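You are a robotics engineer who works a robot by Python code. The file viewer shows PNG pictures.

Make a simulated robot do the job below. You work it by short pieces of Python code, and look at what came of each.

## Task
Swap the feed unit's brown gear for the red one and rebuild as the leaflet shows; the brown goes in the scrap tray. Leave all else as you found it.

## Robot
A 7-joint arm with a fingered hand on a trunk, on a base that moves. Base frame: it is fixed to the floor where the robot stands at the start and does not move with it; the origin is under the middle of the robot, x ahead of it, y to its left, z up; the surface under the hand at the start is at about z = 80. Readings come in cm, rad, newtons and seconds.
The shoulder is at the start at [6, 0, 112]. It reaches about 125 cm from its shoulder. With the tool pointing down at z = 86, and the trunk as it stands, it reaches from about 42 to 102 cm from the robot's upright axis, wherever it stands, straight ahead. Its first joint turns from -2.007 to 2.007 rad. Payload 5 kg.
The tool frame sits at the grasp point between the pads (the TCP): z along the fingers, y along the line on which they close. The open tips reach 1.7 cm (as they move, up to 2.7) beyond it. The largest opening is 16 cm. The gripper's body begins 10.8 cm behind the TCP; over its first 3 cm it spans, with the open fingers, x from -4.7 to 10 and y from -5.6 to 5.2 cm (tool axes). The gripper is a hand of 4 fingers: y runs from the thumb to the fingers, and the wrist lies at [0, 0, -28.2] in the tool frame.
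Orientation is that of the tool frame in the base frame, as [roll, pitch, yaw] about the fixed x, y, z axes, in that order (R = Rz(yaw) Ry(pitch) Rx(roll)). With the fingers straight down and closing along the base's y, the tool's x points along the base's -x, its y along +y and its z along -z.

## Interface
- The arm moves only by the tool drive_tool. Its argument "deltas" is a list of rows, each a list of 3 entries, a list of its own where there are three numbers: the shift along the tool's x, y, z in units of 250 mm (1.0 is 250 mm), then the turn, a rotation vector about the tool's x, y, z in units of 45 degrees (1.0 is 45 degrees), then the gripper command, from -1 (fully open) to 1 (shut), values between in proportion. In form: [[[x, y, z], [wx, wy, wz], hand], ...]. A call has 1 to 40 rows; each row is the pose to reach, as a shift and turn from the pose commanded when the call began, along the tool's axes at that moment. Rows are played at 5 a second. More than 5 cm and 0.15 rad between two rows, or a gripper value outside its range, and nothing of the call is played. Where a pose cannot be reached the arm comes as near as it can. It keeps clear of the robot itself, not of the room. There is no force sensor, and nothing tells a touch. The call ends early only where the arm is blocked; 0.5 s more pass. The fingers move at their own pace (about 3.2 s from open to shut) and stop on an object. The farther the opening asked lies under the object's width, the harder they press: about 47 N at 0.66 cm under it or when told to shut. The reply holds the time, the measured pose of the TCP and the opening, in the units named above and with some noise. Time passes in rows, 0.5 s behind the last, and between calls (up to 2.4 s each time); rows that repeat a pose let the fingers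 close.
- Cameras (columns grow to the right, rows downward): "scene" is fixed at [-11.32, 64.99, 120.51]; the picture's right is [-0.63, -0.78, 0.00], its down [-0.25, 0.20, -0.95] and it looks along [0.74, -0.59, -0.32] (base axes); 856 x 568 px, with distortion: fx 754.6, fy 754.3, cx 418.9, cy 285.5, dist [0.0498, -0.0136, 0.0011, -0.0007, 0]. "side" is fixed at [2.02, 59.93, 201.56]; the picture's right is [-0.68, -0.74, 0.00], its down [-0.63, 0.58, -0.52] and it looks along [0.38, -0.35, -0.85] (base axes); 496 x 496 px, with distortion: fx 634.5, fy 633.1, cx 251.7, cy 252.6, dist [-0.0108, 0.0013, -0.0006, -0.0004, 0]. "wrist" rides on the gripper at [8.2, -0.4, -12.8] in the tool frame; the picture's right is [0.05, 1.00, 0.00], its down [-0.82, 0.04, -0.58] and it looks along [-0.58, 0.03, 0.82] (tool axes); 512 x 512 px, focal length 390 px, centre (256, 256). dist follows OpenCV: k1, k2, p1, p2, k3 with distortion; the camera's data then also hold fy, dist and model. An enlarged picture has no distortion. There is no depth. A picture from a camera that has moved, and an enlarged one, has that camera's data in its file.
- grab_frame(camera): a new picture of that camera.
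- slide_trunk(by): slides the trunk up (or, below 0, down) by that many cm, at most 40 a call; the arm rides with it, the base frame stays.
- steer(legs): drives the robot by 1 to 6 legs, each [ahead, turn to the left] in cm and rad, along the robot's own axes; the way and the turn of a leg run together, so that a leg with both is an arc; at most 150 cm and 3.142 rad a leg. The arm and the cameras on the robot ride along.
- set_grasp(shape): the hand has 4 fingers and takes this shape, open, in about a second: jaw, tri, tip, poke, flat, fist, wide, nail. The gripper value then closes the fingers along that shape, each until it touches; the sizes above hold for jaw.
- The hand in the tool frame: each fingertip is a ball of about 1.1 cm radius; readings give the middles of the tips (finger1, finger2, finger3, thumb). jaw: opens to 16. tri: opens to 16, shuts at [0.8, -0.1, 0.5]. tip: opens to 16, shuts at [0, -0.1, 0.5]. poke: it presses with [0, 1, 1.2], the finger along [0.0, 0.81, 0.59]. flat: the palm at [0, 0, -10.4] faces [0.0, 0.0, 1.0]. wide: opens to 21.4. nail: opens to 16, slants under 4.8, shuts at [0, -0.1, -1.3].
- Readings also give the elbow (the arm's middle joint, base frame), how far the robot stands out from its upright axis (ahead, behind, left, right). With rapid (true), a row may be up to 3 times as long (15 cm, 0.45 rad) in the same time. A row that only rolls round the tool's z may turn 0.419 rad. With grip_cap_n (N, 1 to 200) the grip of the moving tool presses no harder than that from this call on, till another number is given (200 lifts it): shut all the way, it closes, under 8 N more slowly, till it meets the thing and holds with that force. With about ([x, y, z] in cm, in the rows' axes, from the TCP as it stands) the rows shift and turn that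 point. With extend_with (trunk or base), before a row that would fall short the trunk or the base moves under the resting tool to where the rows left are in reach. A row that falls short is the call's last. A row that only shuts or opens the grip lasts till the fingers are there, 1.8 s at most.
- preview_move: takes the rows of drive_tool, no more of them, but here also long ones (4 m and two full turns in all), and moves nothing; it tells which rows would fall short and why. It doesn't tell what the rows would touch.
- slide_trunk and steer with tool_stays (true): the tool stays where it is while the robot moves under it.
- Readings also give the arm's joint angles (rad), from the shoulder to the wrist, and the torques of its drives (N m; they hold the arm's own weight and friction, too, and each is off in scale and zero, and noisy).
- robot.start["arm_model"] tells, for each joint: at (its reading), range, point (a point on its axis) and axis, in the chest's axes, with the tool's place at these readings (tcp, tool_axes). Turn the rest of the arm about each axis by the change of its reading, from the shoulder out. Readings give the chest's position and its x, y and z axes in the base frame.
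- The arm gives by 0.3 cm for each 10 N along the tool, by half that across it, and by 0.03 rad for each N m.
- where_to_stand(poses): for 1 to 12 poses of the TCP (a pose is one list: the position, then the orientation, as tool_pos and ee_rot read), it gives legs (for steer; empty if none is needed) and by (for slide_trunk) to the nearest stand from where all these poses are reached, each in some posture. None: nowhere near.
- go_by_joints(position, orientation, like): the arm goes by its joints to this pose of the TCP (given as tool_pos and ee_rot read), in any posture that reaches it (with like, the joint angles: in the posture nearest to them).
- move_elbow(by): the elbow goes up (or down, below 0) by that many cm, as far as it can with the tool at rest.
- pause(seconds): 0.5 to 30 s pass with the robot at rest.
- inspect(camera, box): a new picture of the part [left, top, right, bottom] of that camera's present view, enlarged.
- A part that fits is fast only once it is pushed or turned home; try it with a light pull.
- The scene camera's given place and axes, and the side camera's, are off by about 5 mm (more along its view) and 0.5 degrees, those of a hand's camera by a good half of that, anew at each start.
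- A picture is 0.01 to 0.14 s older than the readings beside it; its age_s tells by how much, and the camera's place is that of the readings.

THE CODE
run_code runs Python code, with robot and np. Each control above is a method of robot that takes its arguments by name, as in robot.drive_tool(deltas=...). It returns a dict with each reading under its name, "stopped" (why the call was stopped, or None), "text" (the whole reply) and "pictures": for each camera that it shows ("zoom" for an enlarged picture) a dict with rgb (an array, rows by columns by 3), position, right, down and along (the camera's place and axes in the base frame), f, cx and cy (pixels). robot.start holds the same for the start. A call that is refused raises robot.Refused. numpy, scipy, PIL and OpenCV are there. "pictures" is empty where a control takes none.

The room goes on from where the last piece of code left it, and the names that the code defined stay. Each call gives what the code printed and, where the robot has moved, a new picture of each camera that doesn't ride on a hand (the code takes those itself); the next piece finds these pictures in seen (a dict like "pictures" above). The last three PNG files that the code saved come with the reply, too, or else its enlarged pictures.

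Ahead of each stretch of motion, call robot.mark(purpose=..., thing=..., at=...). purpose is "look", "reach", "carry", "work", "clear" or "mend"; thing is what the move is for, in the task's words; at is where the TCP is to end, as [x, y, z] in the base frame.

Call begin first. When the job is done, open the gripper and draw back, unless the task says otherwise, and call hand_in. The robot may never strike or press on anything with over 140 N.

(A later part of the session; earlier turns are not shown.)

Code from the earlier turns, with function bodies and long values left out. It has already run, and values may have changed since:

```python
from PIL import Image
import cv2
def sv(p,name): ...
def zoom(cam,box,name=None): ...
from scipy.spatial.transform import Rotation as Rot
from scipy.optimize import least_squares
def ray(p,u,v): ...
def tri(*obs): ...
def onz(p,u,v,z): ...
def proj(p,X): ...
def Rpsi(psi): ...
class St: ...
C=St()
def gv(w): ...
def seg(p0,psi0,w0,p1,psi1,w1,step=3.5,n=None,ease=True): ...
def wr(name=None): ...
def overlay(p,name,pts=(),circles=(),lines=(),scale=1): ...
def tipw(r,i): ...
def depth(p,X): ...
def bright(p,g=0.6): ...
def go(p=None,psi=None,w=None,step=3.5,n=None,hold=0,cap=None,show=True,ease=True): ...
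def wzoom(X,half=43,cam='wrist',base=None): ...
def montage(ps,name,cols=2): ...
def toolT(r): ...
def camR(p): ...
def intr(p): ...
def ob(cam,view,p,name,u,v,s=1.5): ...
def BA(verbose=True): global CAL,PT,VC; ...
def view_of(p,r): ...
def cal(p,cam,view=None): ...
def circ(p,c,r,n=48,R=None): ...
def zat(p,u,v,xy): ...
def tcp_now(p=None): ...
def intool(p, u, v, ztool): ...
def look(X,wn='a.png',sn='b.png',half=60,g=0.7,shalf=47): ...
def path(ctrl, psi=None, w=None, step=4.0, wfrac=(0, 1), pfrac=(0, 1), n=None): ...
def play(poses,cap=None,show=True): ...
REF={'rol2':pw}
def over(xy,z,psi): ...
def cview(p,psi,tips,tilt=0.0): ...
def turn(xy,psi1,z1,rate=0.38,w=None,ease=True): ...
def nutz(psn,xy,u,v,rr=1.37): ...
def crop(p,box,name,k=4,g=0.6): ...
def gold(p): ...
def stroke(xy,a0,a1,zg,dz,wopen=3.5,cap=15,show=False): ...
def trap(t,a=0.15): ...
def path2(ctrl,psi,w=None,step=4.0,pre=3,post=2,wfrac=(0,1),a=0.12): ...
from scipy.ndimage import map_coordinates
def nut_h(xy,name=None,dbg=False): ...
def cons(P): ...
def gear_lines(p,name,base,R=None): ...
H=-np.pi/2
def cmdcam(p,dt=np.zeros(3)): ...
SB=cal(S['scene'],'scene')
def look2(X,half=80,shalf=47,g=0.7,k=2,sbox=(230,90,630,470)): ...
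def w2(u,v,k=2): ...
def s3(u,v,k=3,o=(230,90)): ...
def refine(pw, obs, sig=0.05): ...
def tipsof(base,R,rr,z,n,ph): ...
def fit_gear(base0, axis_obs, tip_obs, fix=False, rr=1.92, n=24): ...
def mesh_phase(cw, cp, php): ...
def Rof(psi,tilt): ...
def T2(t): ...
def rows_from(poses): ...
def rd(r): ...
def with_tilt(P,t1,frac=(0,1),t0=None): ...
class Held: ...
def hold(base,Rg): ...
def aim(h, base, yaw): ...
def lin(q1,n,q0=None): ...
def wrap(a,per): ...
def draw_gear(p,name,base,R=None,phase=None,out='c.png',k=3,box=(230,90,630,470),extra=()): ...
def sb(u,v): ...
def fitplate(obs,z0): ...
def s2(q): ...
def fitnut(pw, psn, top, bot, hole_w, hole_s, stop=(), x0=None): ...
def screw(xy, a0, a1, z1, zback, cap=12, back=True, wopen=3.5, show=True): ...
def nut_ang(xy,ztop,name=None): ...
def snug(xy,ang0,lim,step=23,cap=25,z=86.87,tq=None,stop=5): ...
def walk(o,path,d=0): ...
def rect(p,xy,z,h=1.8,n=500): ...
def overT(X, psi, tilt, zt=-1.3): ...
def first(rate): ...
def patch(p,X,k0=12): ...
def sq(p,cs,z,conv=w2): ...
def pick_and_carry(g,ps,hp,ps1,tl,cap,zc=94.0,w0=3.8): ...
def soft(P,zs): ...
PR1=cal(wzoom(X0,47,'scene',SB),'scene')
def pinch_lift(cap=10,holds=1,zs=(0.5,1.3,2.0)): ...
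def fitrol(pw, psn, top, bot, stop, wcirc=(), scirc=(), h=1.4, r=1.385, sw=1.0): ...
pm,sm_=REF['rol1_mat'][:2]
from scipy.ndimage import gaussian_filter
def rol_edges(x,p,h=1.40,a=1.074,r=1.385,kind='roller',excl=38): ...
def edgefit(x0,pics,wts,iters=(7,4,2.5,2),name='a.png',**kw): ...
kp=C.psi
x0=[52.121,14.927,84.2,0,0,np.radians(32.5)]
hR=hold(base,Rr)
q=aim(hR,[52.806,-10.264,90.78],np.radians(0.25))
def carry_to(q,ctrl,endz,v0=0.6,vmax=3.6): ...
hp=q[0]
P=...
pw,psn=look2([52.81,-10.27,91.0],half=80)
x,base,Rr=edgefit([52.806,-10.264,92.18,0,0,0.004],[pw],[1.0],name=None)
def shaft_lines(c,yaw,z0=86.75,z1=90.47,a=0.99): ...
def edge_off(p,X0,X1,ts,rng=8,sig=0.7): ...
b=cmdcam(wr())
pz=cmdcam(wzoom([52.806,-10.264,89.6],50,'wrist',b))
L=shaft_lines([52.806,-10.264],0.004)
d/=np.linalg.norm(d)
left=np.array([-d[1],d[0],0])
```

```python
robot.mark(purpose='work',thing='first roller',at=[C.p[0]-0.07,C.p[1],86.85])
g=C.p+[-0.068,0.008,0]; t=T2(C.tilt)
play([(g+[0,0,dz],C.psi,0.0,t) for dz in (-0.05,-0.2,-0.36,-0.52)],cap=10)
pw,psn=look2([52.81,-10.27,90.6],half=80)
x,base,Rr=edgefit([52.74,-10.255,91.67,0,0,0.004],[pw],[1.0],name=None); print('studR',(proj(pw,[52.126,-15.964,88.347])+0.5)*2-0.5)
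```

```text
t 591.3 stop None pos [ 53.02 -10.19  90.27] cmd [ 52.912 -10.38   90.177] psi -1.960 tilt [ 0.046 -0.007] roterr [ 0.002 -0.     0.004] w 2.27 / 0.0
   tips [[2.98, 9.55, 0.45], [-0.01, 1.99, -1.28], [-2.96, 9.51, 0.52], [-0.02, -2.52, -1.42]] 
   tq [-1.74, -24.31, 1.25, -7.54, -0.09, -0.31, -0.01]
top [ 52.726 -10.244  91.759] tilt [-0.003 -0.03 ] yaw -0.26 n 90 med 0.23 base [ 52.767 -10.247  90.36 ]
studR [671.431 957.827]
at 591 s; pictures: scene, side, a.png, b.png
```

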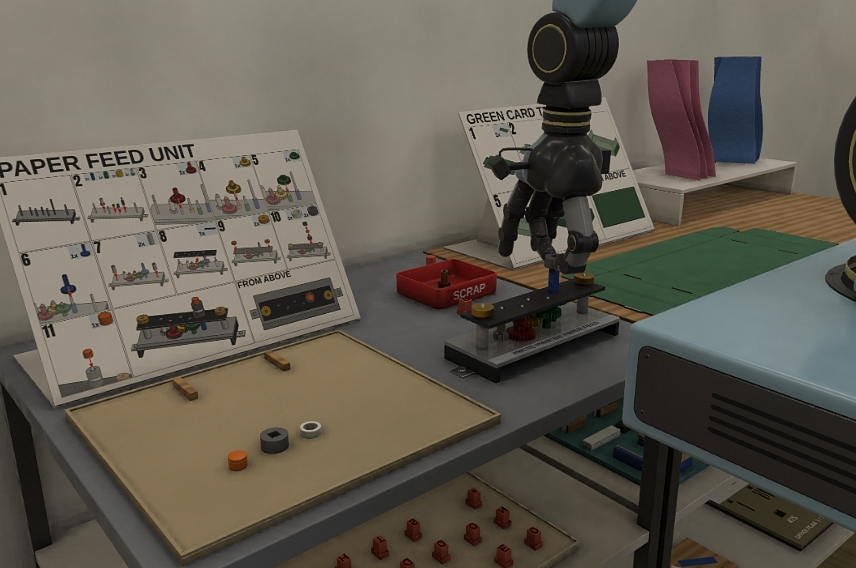

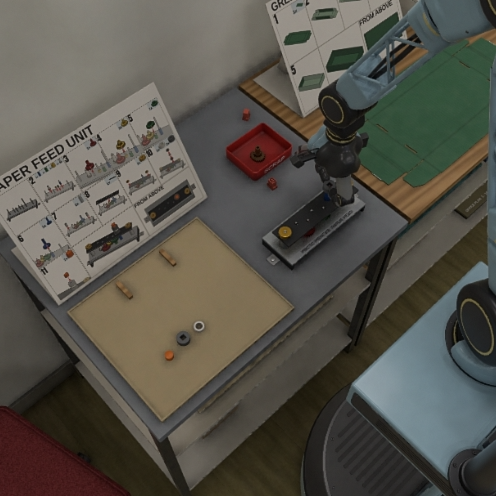

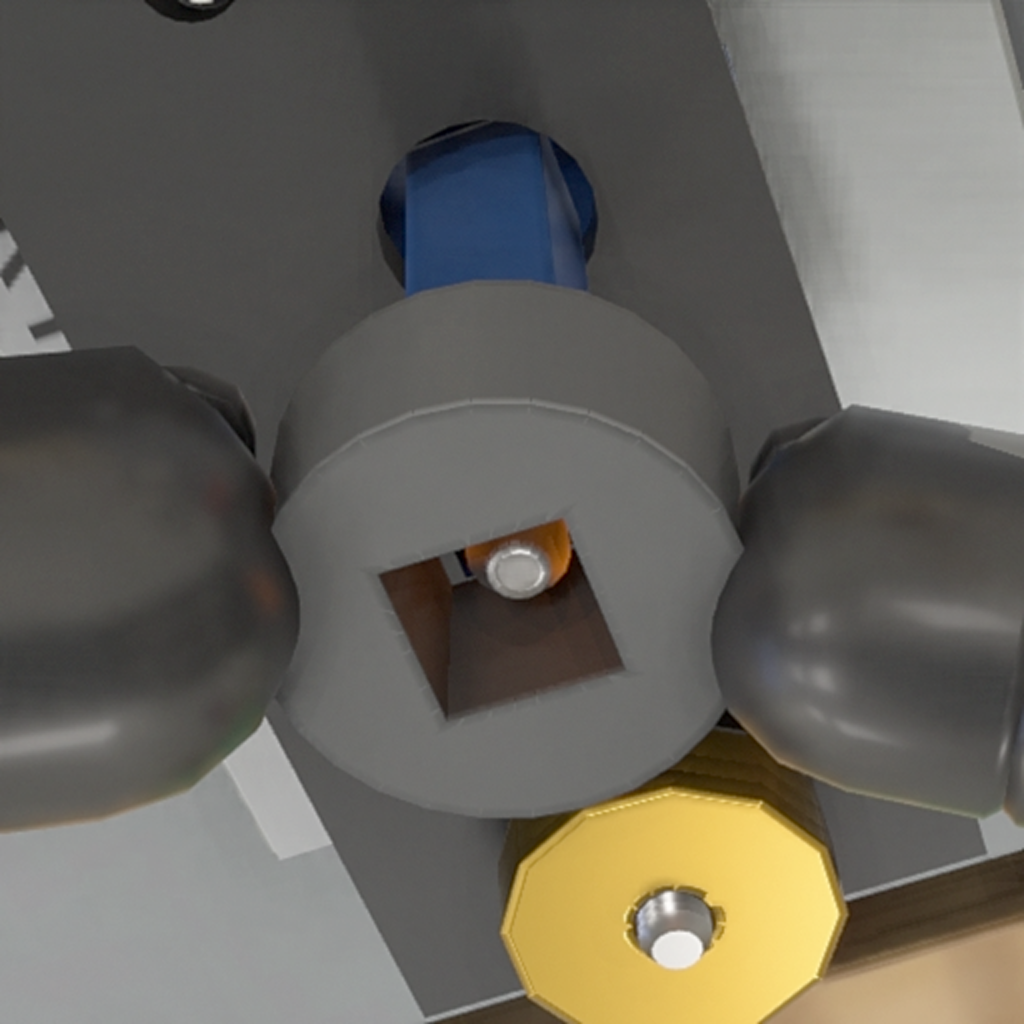

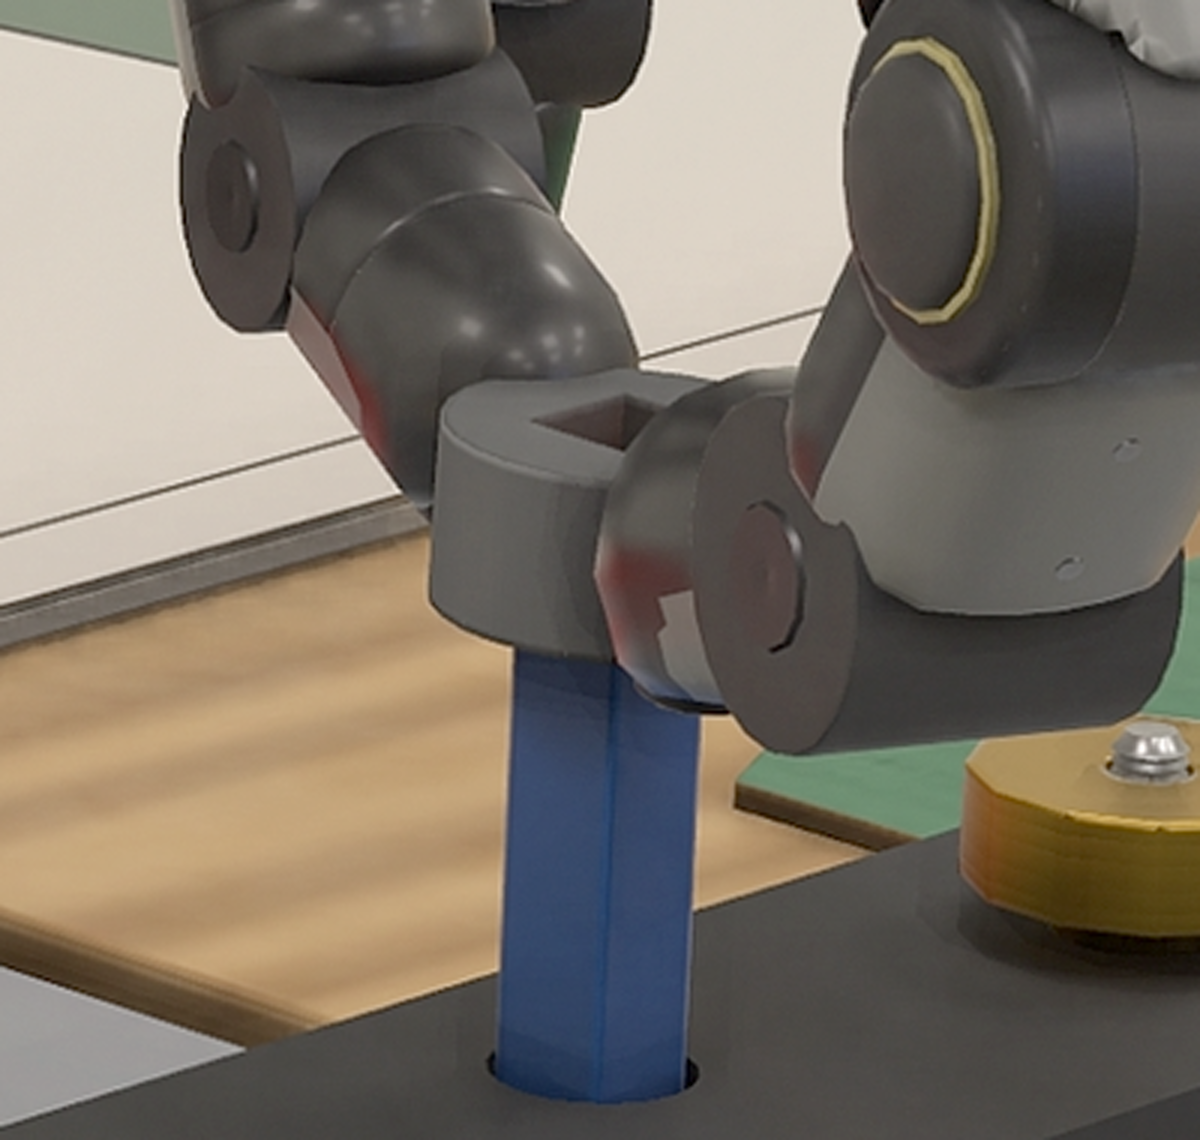

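```python
b=cmdcam(wr()); pz=cmdcam(wzoom([52.78,-10.26,91.2],48,'wrist',b))
x,base,Rr=edgefit(x,[pz],[1.0],name=None,iters=(5,3,2,2))
crop(pz,(0,0,512,512),'a.png',k=2,g=0.7)
zs=base[2]+0.53*0.03
print('pin',onz(pw,*w2(519,571),zs+0.84),'stud',onz(pw,*w2(678,949),88.347-(90.47-zs)))
L=shaft_lines([52.76,-10.25],0.004,z0=86.75-(90.47-zs),z1=zs)
for i in (0,1,3): print(i,[edge_off(pz,*L[i],np.linspace(a,a+0.12,5),rng=12) for a in ((0.1,0.3,0.45) if i!=1 else (0.05,0.1))])
L=shaft_lines([52.806,-10.264],0.004)
for i in (0,2): print('scene',i,[edge_off(psn,*L[i],np.linspace(a,a+0.2,6),rng=4) for a in (0.05,0.3,0.6)])
```

```text
top [ 52.726 -10.248  91.758] tilt [-0.002 -0.03 ] yaw -0.16 n 90 med 0.28 base [ 52.768 -10.25   90.358]
pin [ 52.816 -10.297  91.214] stud [ 52.184 -15.979  88.251]
0 [np.float64(-0.099), np.float64(-0.095), np.float64(0.057)]
1 [np.float64(0.039), np.float64(0.042)]
3 [np.float64(-0.099), np.float64(0.038), np.float64(0.042)]
scene 0 [np.float64(0.014), np.float64(0.007), np.float64(0.004)]
scene 2 [np.float64(-0.018), np.float64(-0.004), np.float64(-0.009)]
at 591 s; pictures: a.png
```

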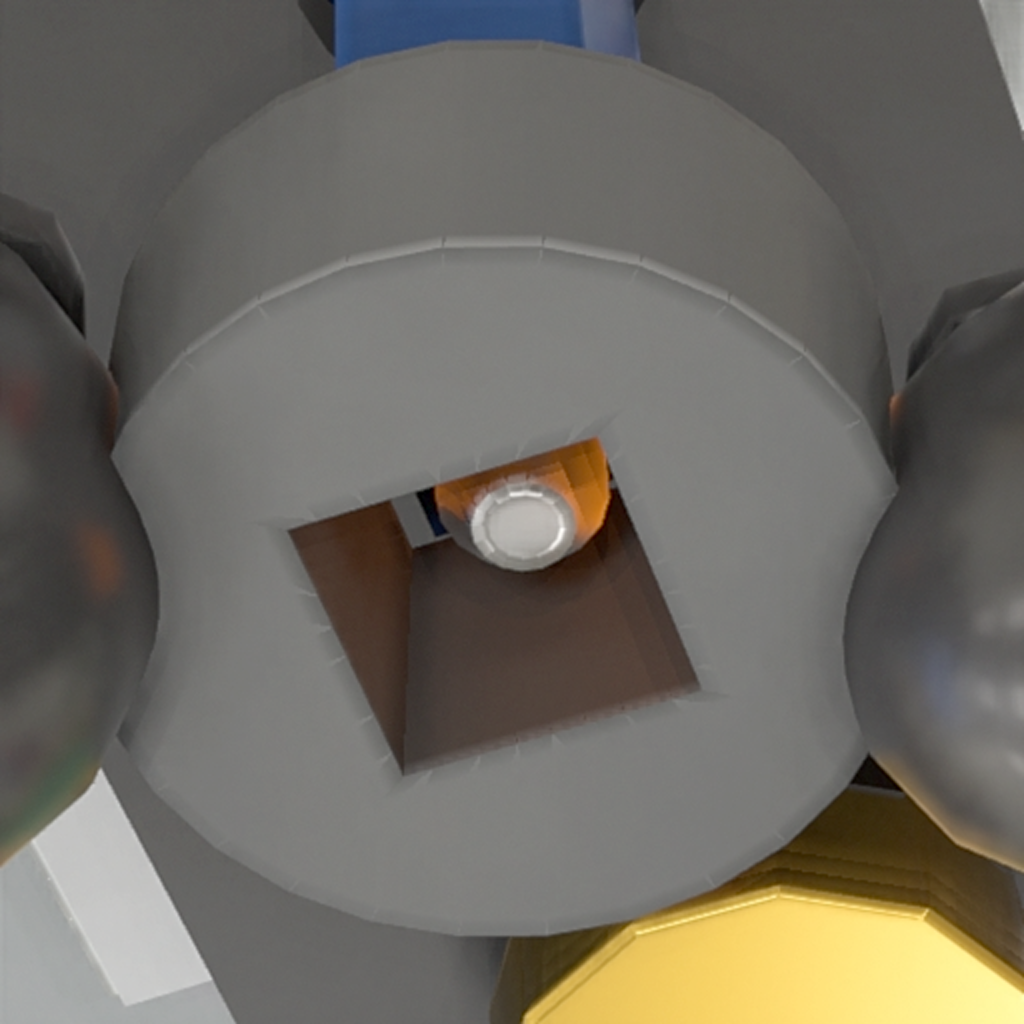

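```python
g=C.p.copy()
play([(g+[0,0,0.2],C.psi,0.0,t),(g+[0.04,-0.018,0.27],C.psi,0.0,t)],cap=10)
def chk(c0,name='a.png',half=48):
    b=cmdcam(wr()); pz=cmdcam(wzoom([52.78,-10.26,c0[2]-0.55],half,'wrist',b))
    x,base,Rr=edgefit(c0,[pz],[1.0],name=None,iters=(12,6,3,2,2)); crop(pz,(0,0,512,512),name,k=2,g=0.7); return x,base,Rr,pz
x,base,Rr,pz=chk([52.77,-10.27,91.99,0,-0.015,0])
ps_=cal(wzoom([52.8,-10.27,90],47,'scene',SB),'scene')
L=shaft_lines([52.806,-10.264],0.004)
for i in (0,2): print('scene',i,[edge_off(ps_,*L[i],np.linspace(a,a+0.2,6),rng=4) for a in (0.05,0.3,0.6)])
```

```text
t 592.1 stop None pos [ 53.06 -10.36  90.54] cmd [ 52.952 -10.398  90.447] psi -1.960 tilt [ 0.046 -0.007] roterr [0.003 0.    0.004] w 2.23 / 0.0
   tips [[2.98, 9.55, 0.45], [0.02, 2.03, -1.17], [-2.96, 9.51, 0.52], [-0.02, -2.52, -1.42]] 
   tq [-0.87, -26.07, 1.05, -8.88, 0.01, -0.33, -0.09]
top [ 52.771 -10.268  91.965] tilt [-0.002 -0.011] yaw -0.25 n 90 med 0.3 base [ 52.786 -10.271  90.565]
scene 0 [np.float64(0.036), np.float64(0.029), np.float64(0.034)]
scene 2 [np.float64(0.004), np.float64(0.018), np.float64(0.025)]
at 592 s; pictures: scene, side, a.png
```

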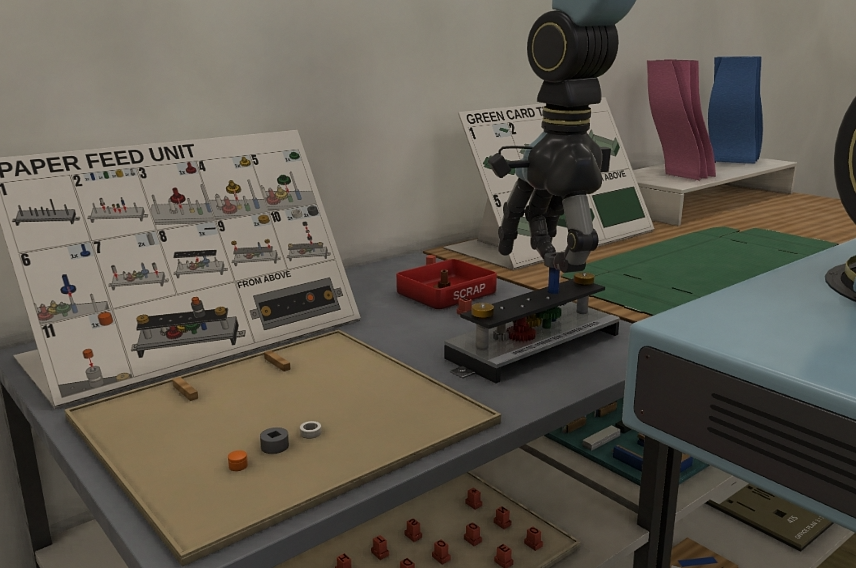

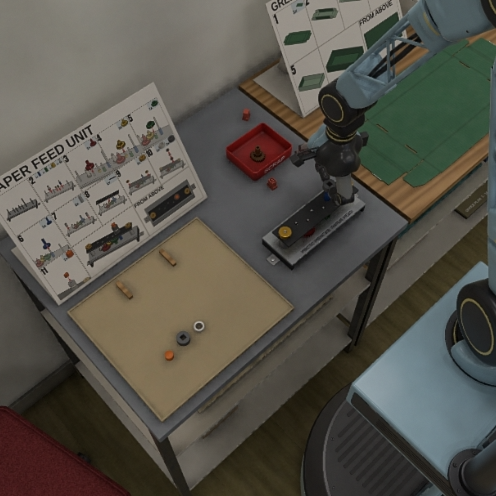

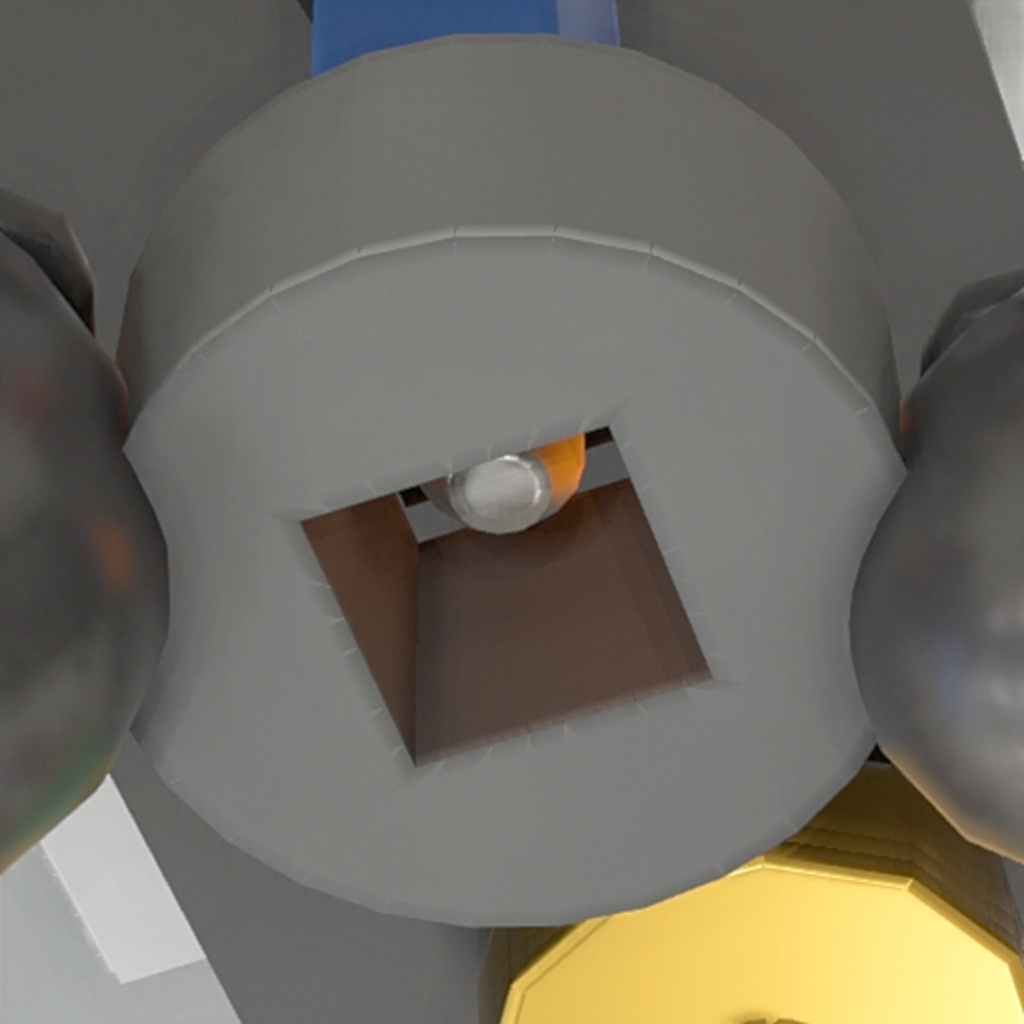

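```python
for dz in (-0.04,0,0.04):
    a=onz(pz,*w2(407,506),90.47+dz); b_=onz(pz,*w2(612,441),90.47+dz); pn=onz(pz,*w2(502,494),91.31+dz)
    print(dz,'corner->centre',a[:2]+0.495-base[:2],'far edge y',b_[1]+0.495-base[1],'edge yaw',np.degrees(np.arctan2(*(b_-a)[[1,0]])),'pin->shaft',pn[:2]+[-0.046,0.013]-base[:2])
b=cmdcam(wr()); pq=cmdcam(wzoom([52.806,-10.264,89.6],50,'wrist',b))
L=shaft_lines(base[:2],0.004)
print('wrist lateral',[edge_off(pq,*L[3],np.linspace(a,a+0.12,5),rng=8) for a in (0.05,0.2,0.35)],[edge_off(pq,*L[1],np.linspace(a,a+0.06,5),rng=8) for a in (0.03,0.1)])
d=x[:2]-ps_['position'][:2]; d/=np.linalg.norm(d); left=np.array([-d[1],d[0],0])
print('scene shaft',[edge_off(ps_,*L[i],np.linspace(0.6,0.8,6),rng=4) for i in (0,2)],'roller left',edge_off(ps_,base+left*1.39,x[:3]+left*1.39,np.linspace(0.1,0.5,6),rng=5))
# same silhouette on the mat, against the hole's corners, to calibrate the radius
cm=onz(sm_,*s3(601.5,533),82.22); d=cm[:2]-sm_['position'][:2]; d/=np.linalg.norm(d); lf=np.array([-d[1],d[0],0])
print('mat left',edge_off(sm_,cm+lf*1.39-[0,0,1.4],cm+lf*1.39,np.linspace(0.2,0.7,6),rng=5))
cm=np.array([52.24,14.903,82.2]); d=cm[:2]-PR1['position'][:2]; d/=np.linalg.norm(d); lf=np.array([-d[1],d[0],0])
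print('mat both',[edge_off(PR1,cm+s*lf*1.39-[0,0,1.4],cm+s*lf*1.39,np.linspace(0.2,0.7,6),rng=5) for s in (1,-1)])
edgefit(x,[pz,ps_],[1.0,0.001],name='a.png',iters=(2,))
```

```text
-0.04 corner->centre [-0.055  0.04 ] far edge y 0.036024549835177666 edge yaw -0.25907856953405545 pin->shaft [-0.079 -0.005]
0 corner->centre [-0.046  0.064] far edge y 0.0602500448158807 edge yaw -0.25907856953411296 pin->shaft [-0.071  0.019]
0.04 corner->centre [-0.037  0.088] far edge y 0.08447553979658373 edge yaw -0.25907856953391606 pin->shaft [-0.063  0.044]
wrist lateral [np.float64(-0.07), np.float64(-0.068), np.float64(-0.067)] [np.float64(-0.072), np.float64(-0.072)]
scene shaft [np.float64(0.013), np.float64(0.004)] roller left -0.0
mat left -0.007
mat both [np.float64(-0.018), np.float64(-0.006)]
top [ 52.771 -10.269  91.965] tilt [-0.002 -0.011] yaw -0.24 n 121 med 0.2 base [ 52.786 -10.271  90.565]
at 592 s; pictures: a.png
```

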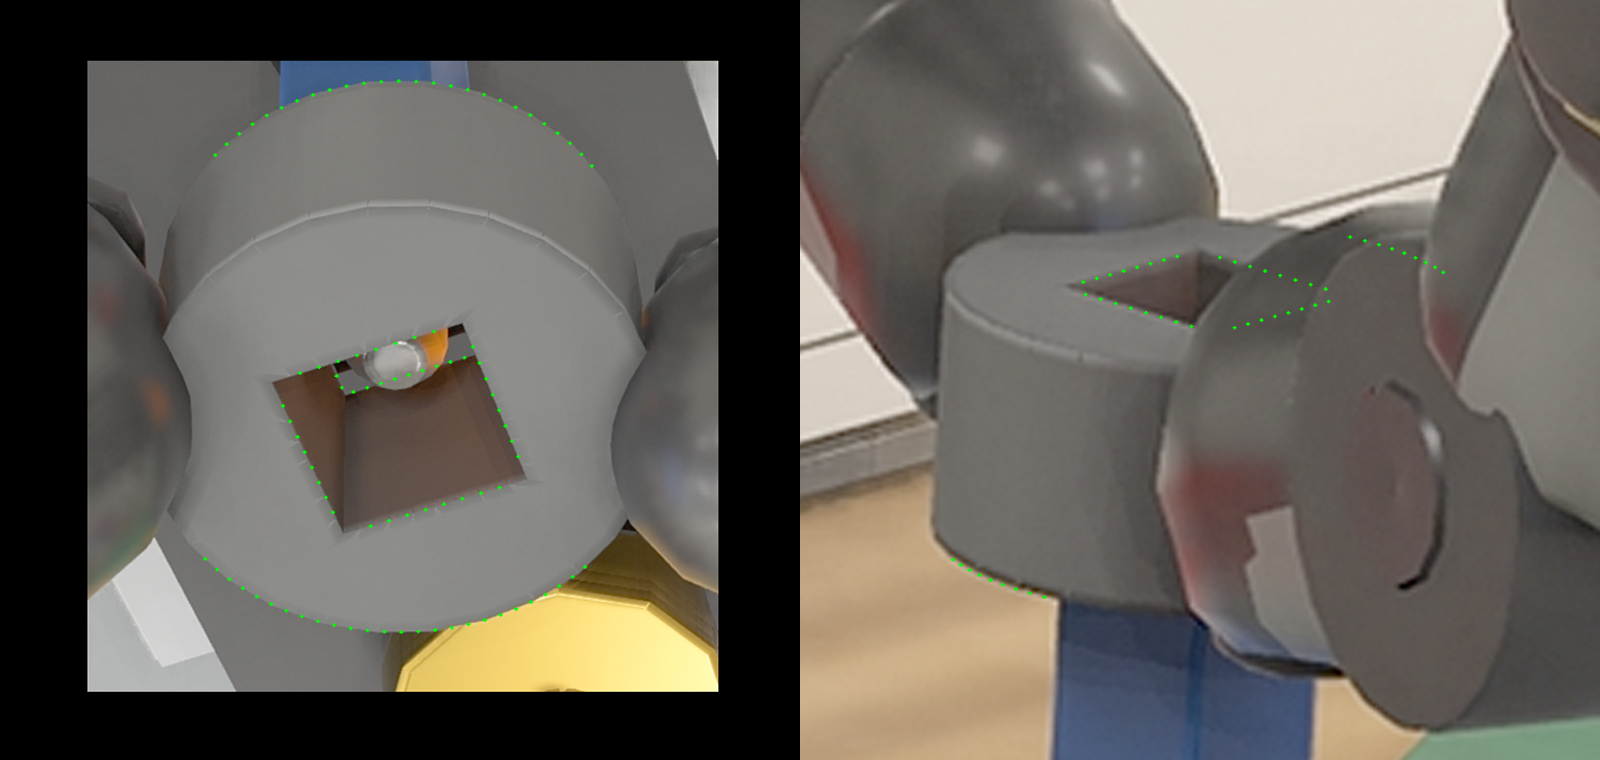

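```python
def align(c0,name='a.png'):
    x,base,Rr,pz=chk(c0,name)
    b=cmdcam(wr()); pq=cmdcam(wzoom([52.806,-10.264,89.6],50,'wrist',b)); ps_=cal(wzoom([52.8,-10.27,90],47,'scene',SB),'scene')
    L=shaft_lines(base[:2],0.004); ty=Rpsi(C.psi)[:2,1]
    zmax=(base[2]-2.3-86.75)/3.72
    lo=0.05 if not globals().get('ZLO') else (ZLO-86.75)/3.72
    wl=[edge_off(pq,*L[3],np.linspace(lo,max(zmax,lo+0.1),8),rng=10),edge_off(pq,*L[1 if C.psi<H-0.15 else 0],np.linspace(lo,lo+0.1,5),rng=10)]
    d=x[:2]-ps_['position'][:2]; d/=np.linalg.norm(d); left=np.array([-d[1],d[0],0])
    sl=[edge_off(ps_,*L[i],np.linspace(0.65,0.85,6),rng=5) for i in (0,2)]; rl=edge_off(ps_,base+left*1.39,x[:3]+left*1.39,np.linspace(0.1,0.5,6),rng=5)
    sol=np.linalg.solve(np.array([ty,-left[:2]]),[np.mean(wl),np.mean(sl)-rl-0.005]); print('wl',wl,'sl',sl,'rl',rl,'shaft-roller',sol)
    return x,base,sol,pz
g=C.p+[-0.05,0.055,-0.05]
play([(g,C.psi,0.0,t)],cap=10)
x,base,sol,pz=align([52.72,-10.215,91.915,0,-0.011,0])
```

```text
t 592.7 stop None pos [ 52.93 -10.23  90.41] cmd [ 52.902 -10.343  90.397] psi -1.960 tilt [ 0.046 -0.007] roterr [0.001 0.001 0.004] w 2.23 / 0.0
   tips [[2.98, 9.55, 0.45], [0.02, 2.03, -1.17], [-2.96, 9.51, 0.52], [-0.02, -2.52, -1.42]] 
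   tq [-2.1, -27.01, 0.86, -8.83, -0.1, -0.51, 0.07]
top [ 52.721 -10.212  91.918] tilt [-0.002 -0.012] yaw -0.16 n 91 med 0.29 base [ 52.738 -10.215  90.518]
wl [np.float64(0.05), np.float64(0.051)] sl [np.float64(0.016), np.float64(0.004)] rl 0.013 shaft-roller [ 0.04  -0.035]
at 593 s; pictures: scene, side, a.png
```

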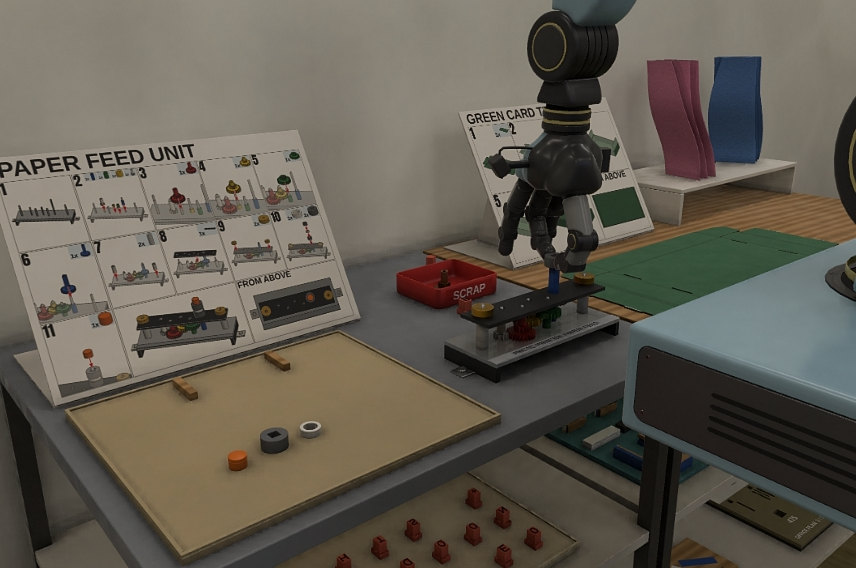

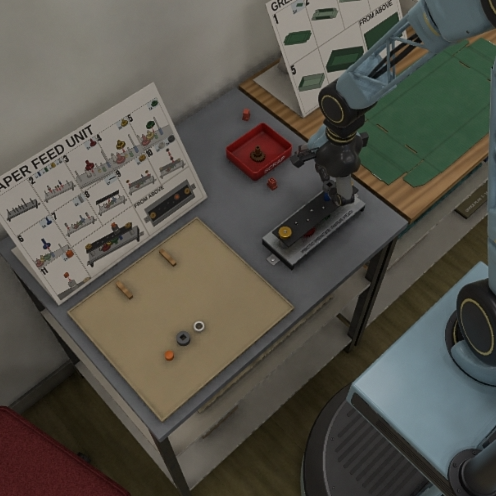

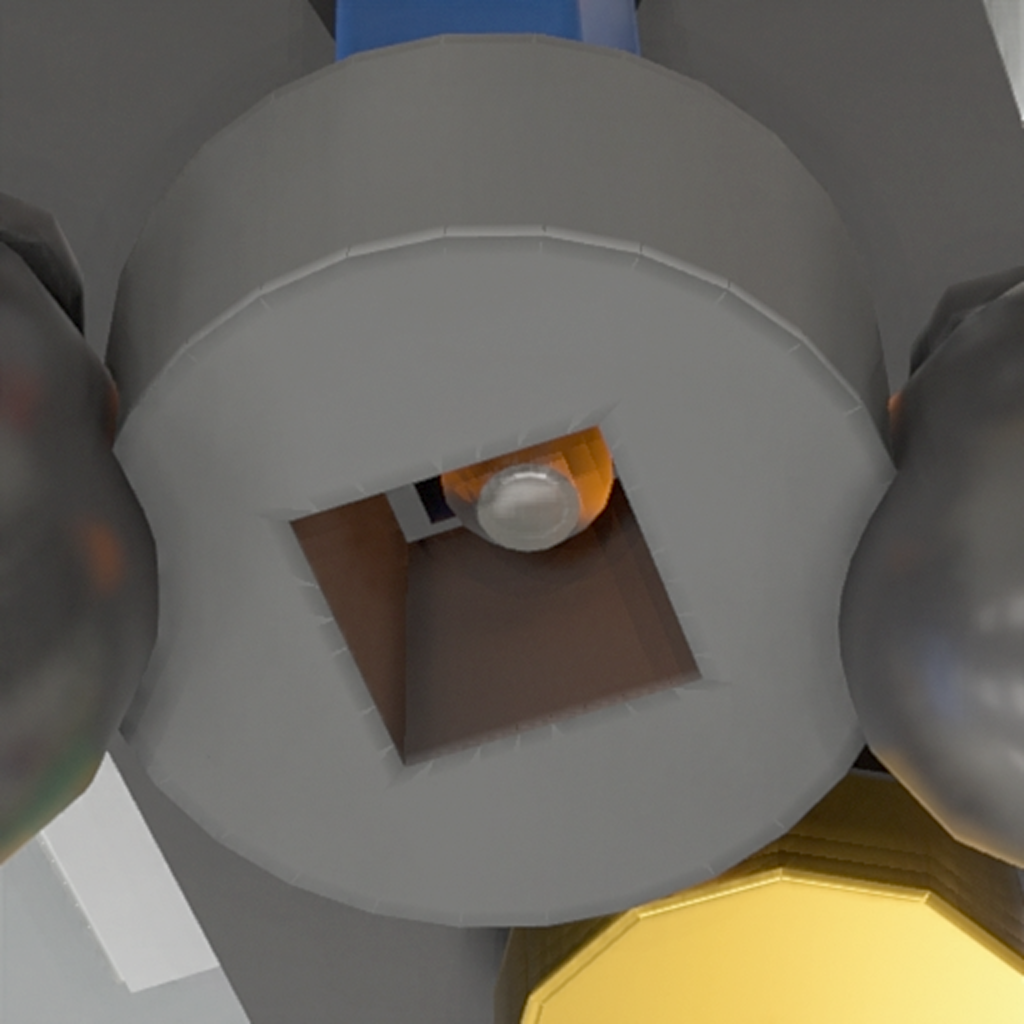

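```python
x,base,sol,pz=align(x)
print('corner',onz(pz,*w2(432,524),90.47)[:2]+0.495-base[:2])
x,base,sol,pz=align(x,'b.png')
```

```text
top [ 52.721 -10.212  91.919] tilt [-0.001 -0.013] yaw -0.19 n 91 med 0.3 base [ 52.739 -10.214  90.519]
wl [np.float64(0.05), np.float64(0.05)] sl [np.float64(0.016), np.float64(0.007)] rl 0.013 shaft-roller [ 0.039 -0.036]
corner [ 0.058 -0.029]
top [ 52.722 -10.212  91.919] tilt [-0.001 -0.012] yaw -0.18 n 91 med 0.3 base [ 52.739 -10.214  90.519]
wl [np.float64(0.05), np.float64(0.05)] sl [np.float64(0.016), np.float64(0.007)] rl 0.013 shaft-roller [ 0.039 -0.036]
at 593 s; pictures: a.png, b.png
```

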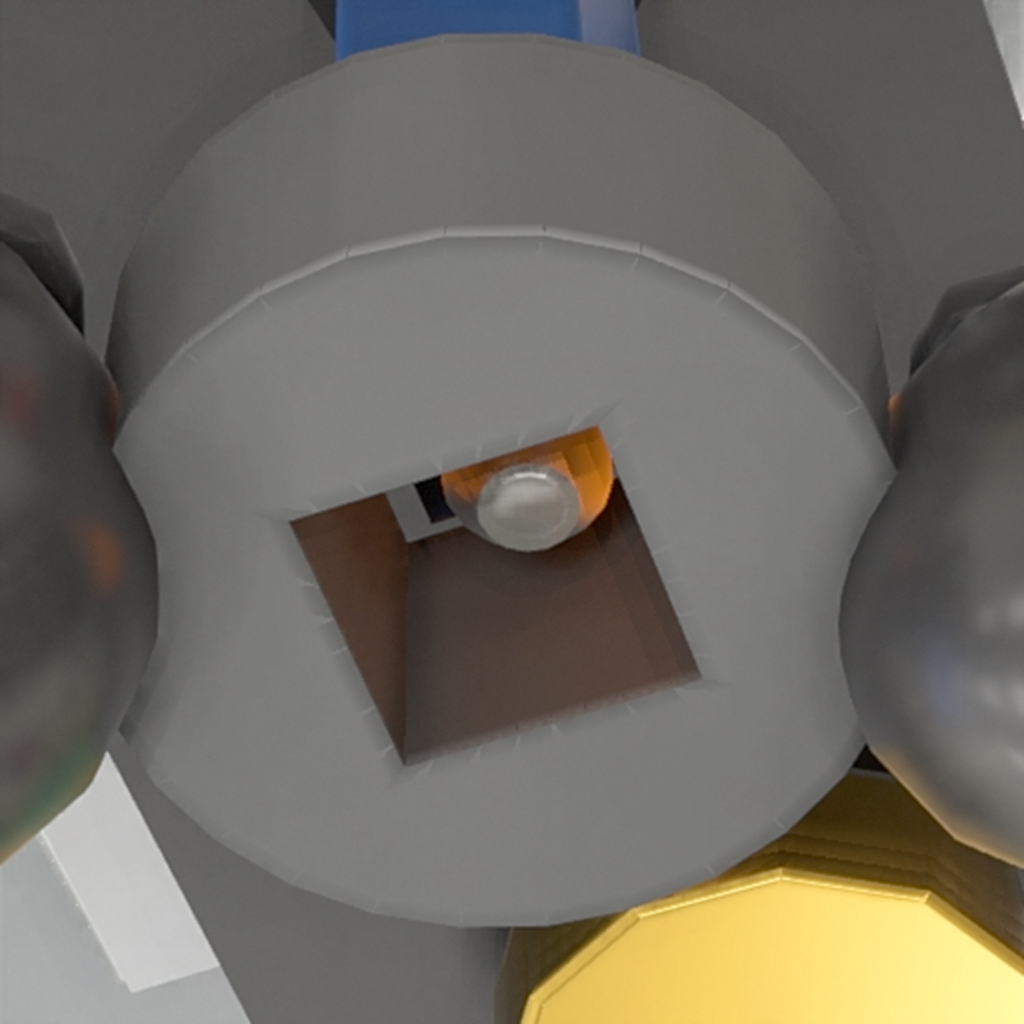

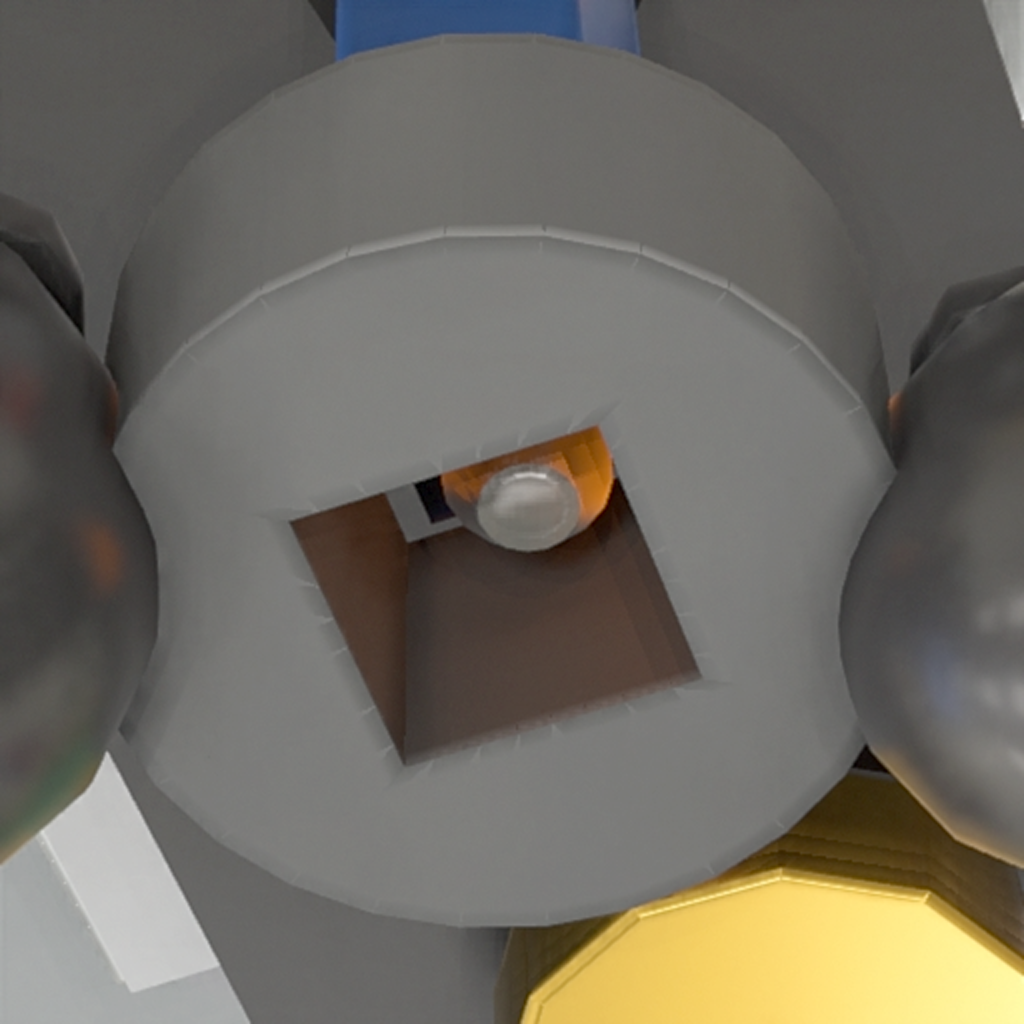

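```python
g=C.p.copy()
play([(g+np.array(d),C.psi,0.0,t) for d in ((0.012,-0.01,-0.05),(0.026,-0.021,-0.11),(0.045,-0.036,-0.17),(0.035,-0.028,-0.3))],cap=10)
x,base,sol,pz=align(x+[0.035,-0.028,-0.3,0,0,0])
```

```text
t 593.7 stop None pos [ 52.94 -10.11  90.27] cmd [ 52.937 -10.371  90.097] psi -1.960 tilt [ 0.046 -0.007] roterr [ 0.002 -0.001  0.004] w 2.32 / 0.0
   tips [[2.98, 9.55, 0.45], [0.03, 2.11, -1.32], [-2.96, 9.51, 0.52], [-0.06, -2.54, -1.49]] 
   tq [-1.91, -24.21, 0.88, -7.21, -0.02, -0.4, -0.01]
top [ 52.759 -10.239  91.728] tilt [-0.015 -0.006] yaw -0.34 n 91 med 0.31 base [ 52.768 -10.259  90.328]
wl [np.float64(0.048), np.float64(0.042)] sl [np.float64(-0.011), np.float64(-0.016)] rl -0.02 shaft-roller [ 0.032 -0.04 ]
at 594 s; pictures: scene, side, a.png
```

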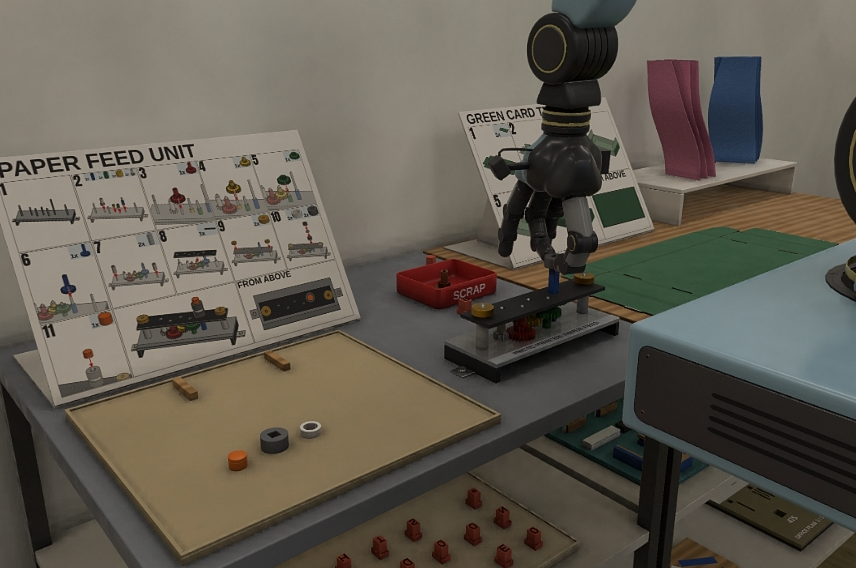

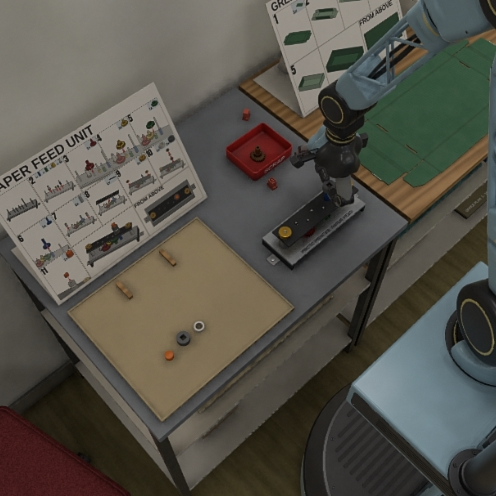

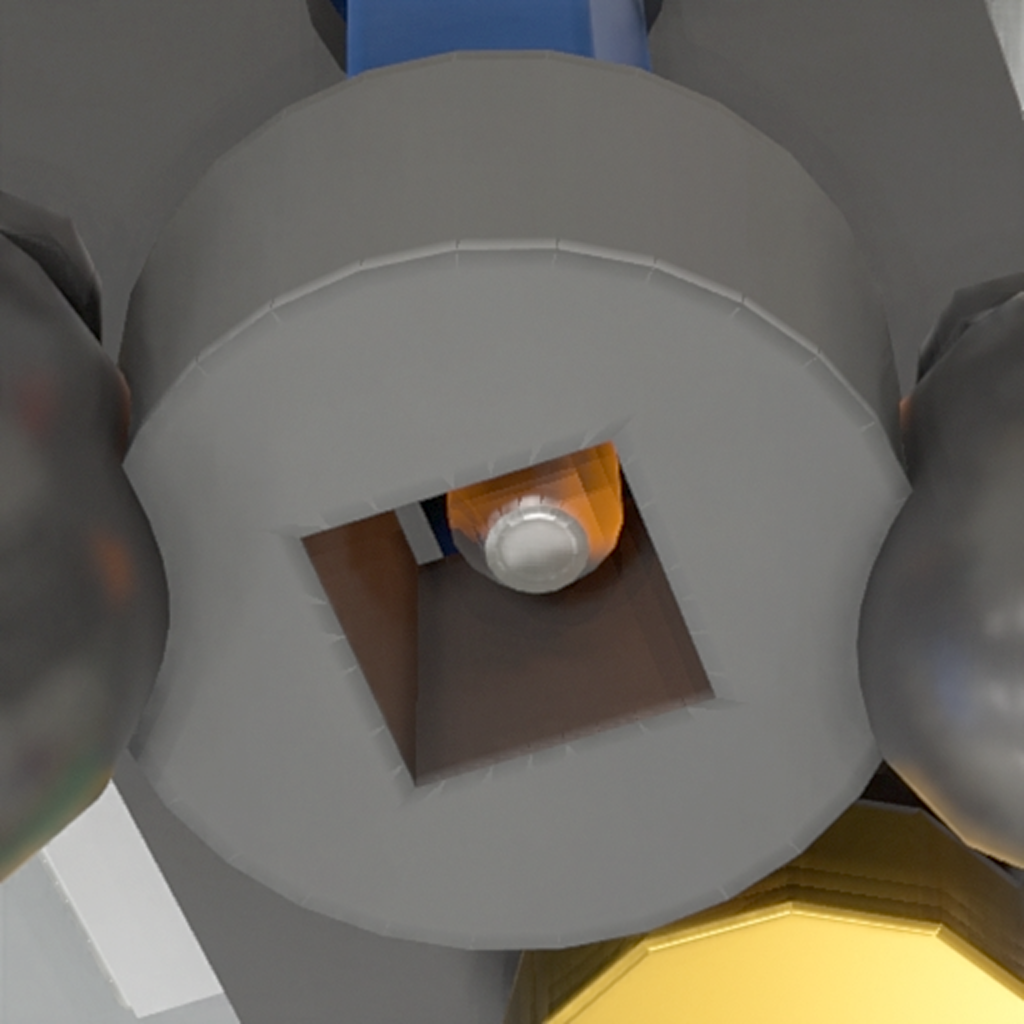

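```python
g=C.p.copy()
play([(g+np.array(d),C.psi,0.0,t) for d in ((0.015,-0.02,0.12),(0.04,-0.05,0.14),(0.07,-0.085,0.14))],cap=10)
x,base,sol,pz=align(x+[0.05,-0.06,0.08,0,0,0])
```

```text
t 594.3 stop None pos [ 52.98 -10.29  90.31] cmd [ 53.007 -10.456  90.237] psi -1.960 tilt [ 0.046 -0.007] roterr [0.001 0.    0.003] w 2.24 / 0.0
   tips [[2.98, 9.55, 0.45], [0.03, 1.97, -1.24], [-2.96, 9.51, 0.52], [-0.06, -2.54, -1.49]] 
   tq [-2.1, -26.08, 0.78, -8.04, -0.08, -0.46, 0.12]
top [ 52.833 -10.328  91.768] tilt [ 0.001 -0.01 ] yaw -0.23 n 87 med 0.3 base [ 52.847 -10.327  90.368]
wl [np.float64(-0.043), np.float64(-0.045)] sl [np.float64(0.009), np.float64(-0.0)] rl -0.047 shaft-roller [-0.052 -0.011]
at 594 s; pictures: scene, side, a.png
```

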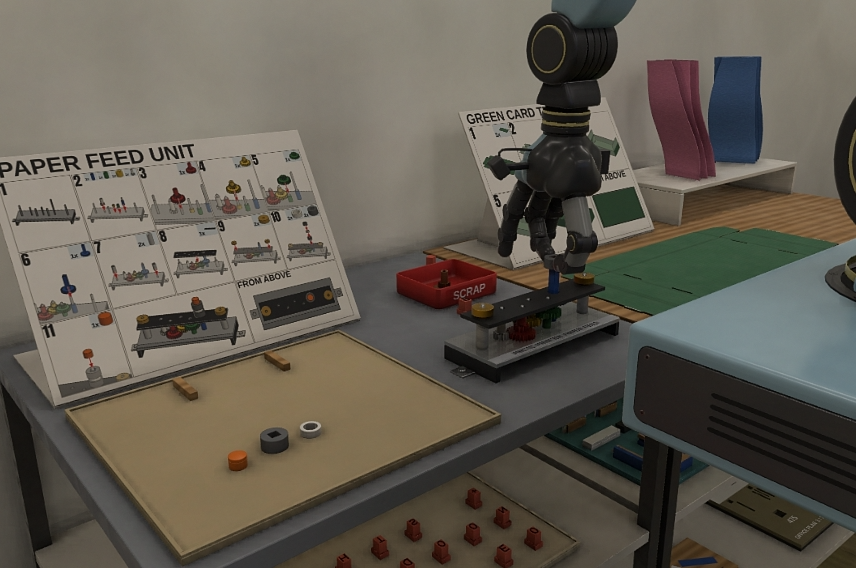

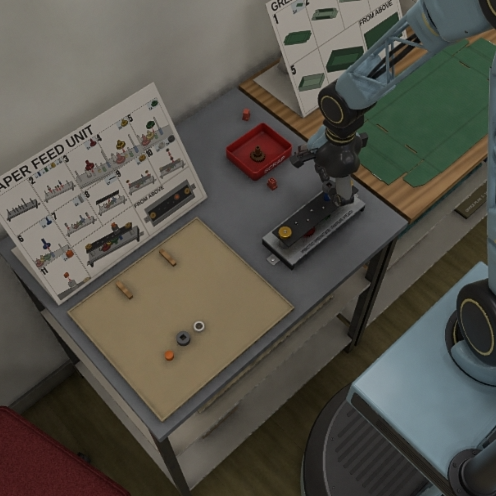

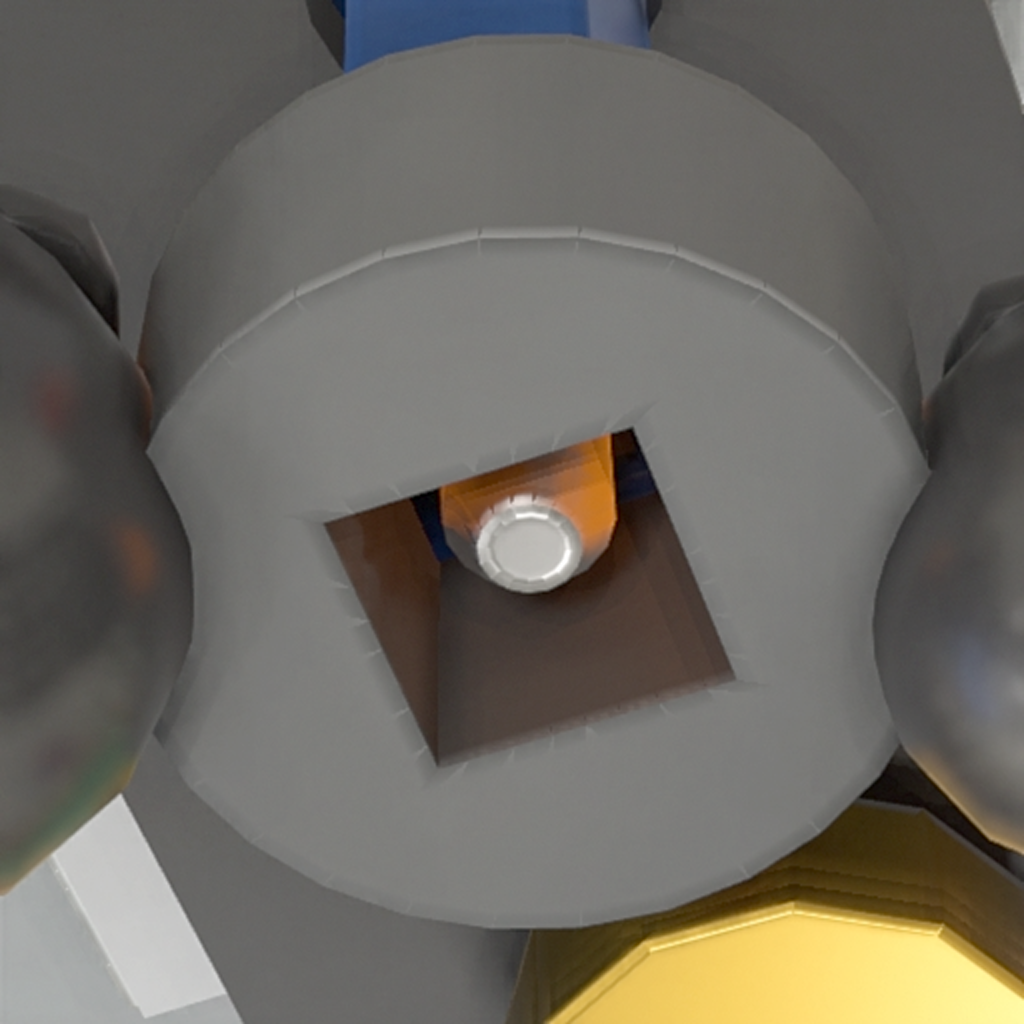

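```python
g=C.p.copy()
play([(g+np.array(d),C.psi,0.0,t) for d in ((-0.02,0.015,-0.1),(-0.04,0.03,-0.3),(-0.045,0.04,-0.6),(-0.045,0.04,-0.9),(-0.045,0.04,-1.1))],cap=10)
x,base,Rr,pz=chk(x+[-0.045,0.04,-1.1,0,0,0]); print('in hand',base[2]-C.p[2])
```

```text
t 595.8 stop None pos [ 53.05 -10.38  89.11] cmd [ 52.962 -10.416  89.137] psi -1.960 tilt [ 0.046 -0.007] roterr [-0.     0.001  0.003] w 2.24 / 0.0
   tips [[2.98, 9.55, 0.45], [0.03, 1.97, -1.24], [-2.96, 9.51, 0.52], [-0.06, -2.54, -1.49]] 
   tq [-1.19, -27.9, 2.1, -8.3, -0.04, -0.35, -0.01]
top [ 52.788 -10.286  90.669] tilt [ 0.   -0.01] yaw -0.17 n 88 med 0.3 base [ 52.803 -10.286  89.27 ]
in hand 0.1329482794426582
at 596 s; pictures: scene, side, a.png
```

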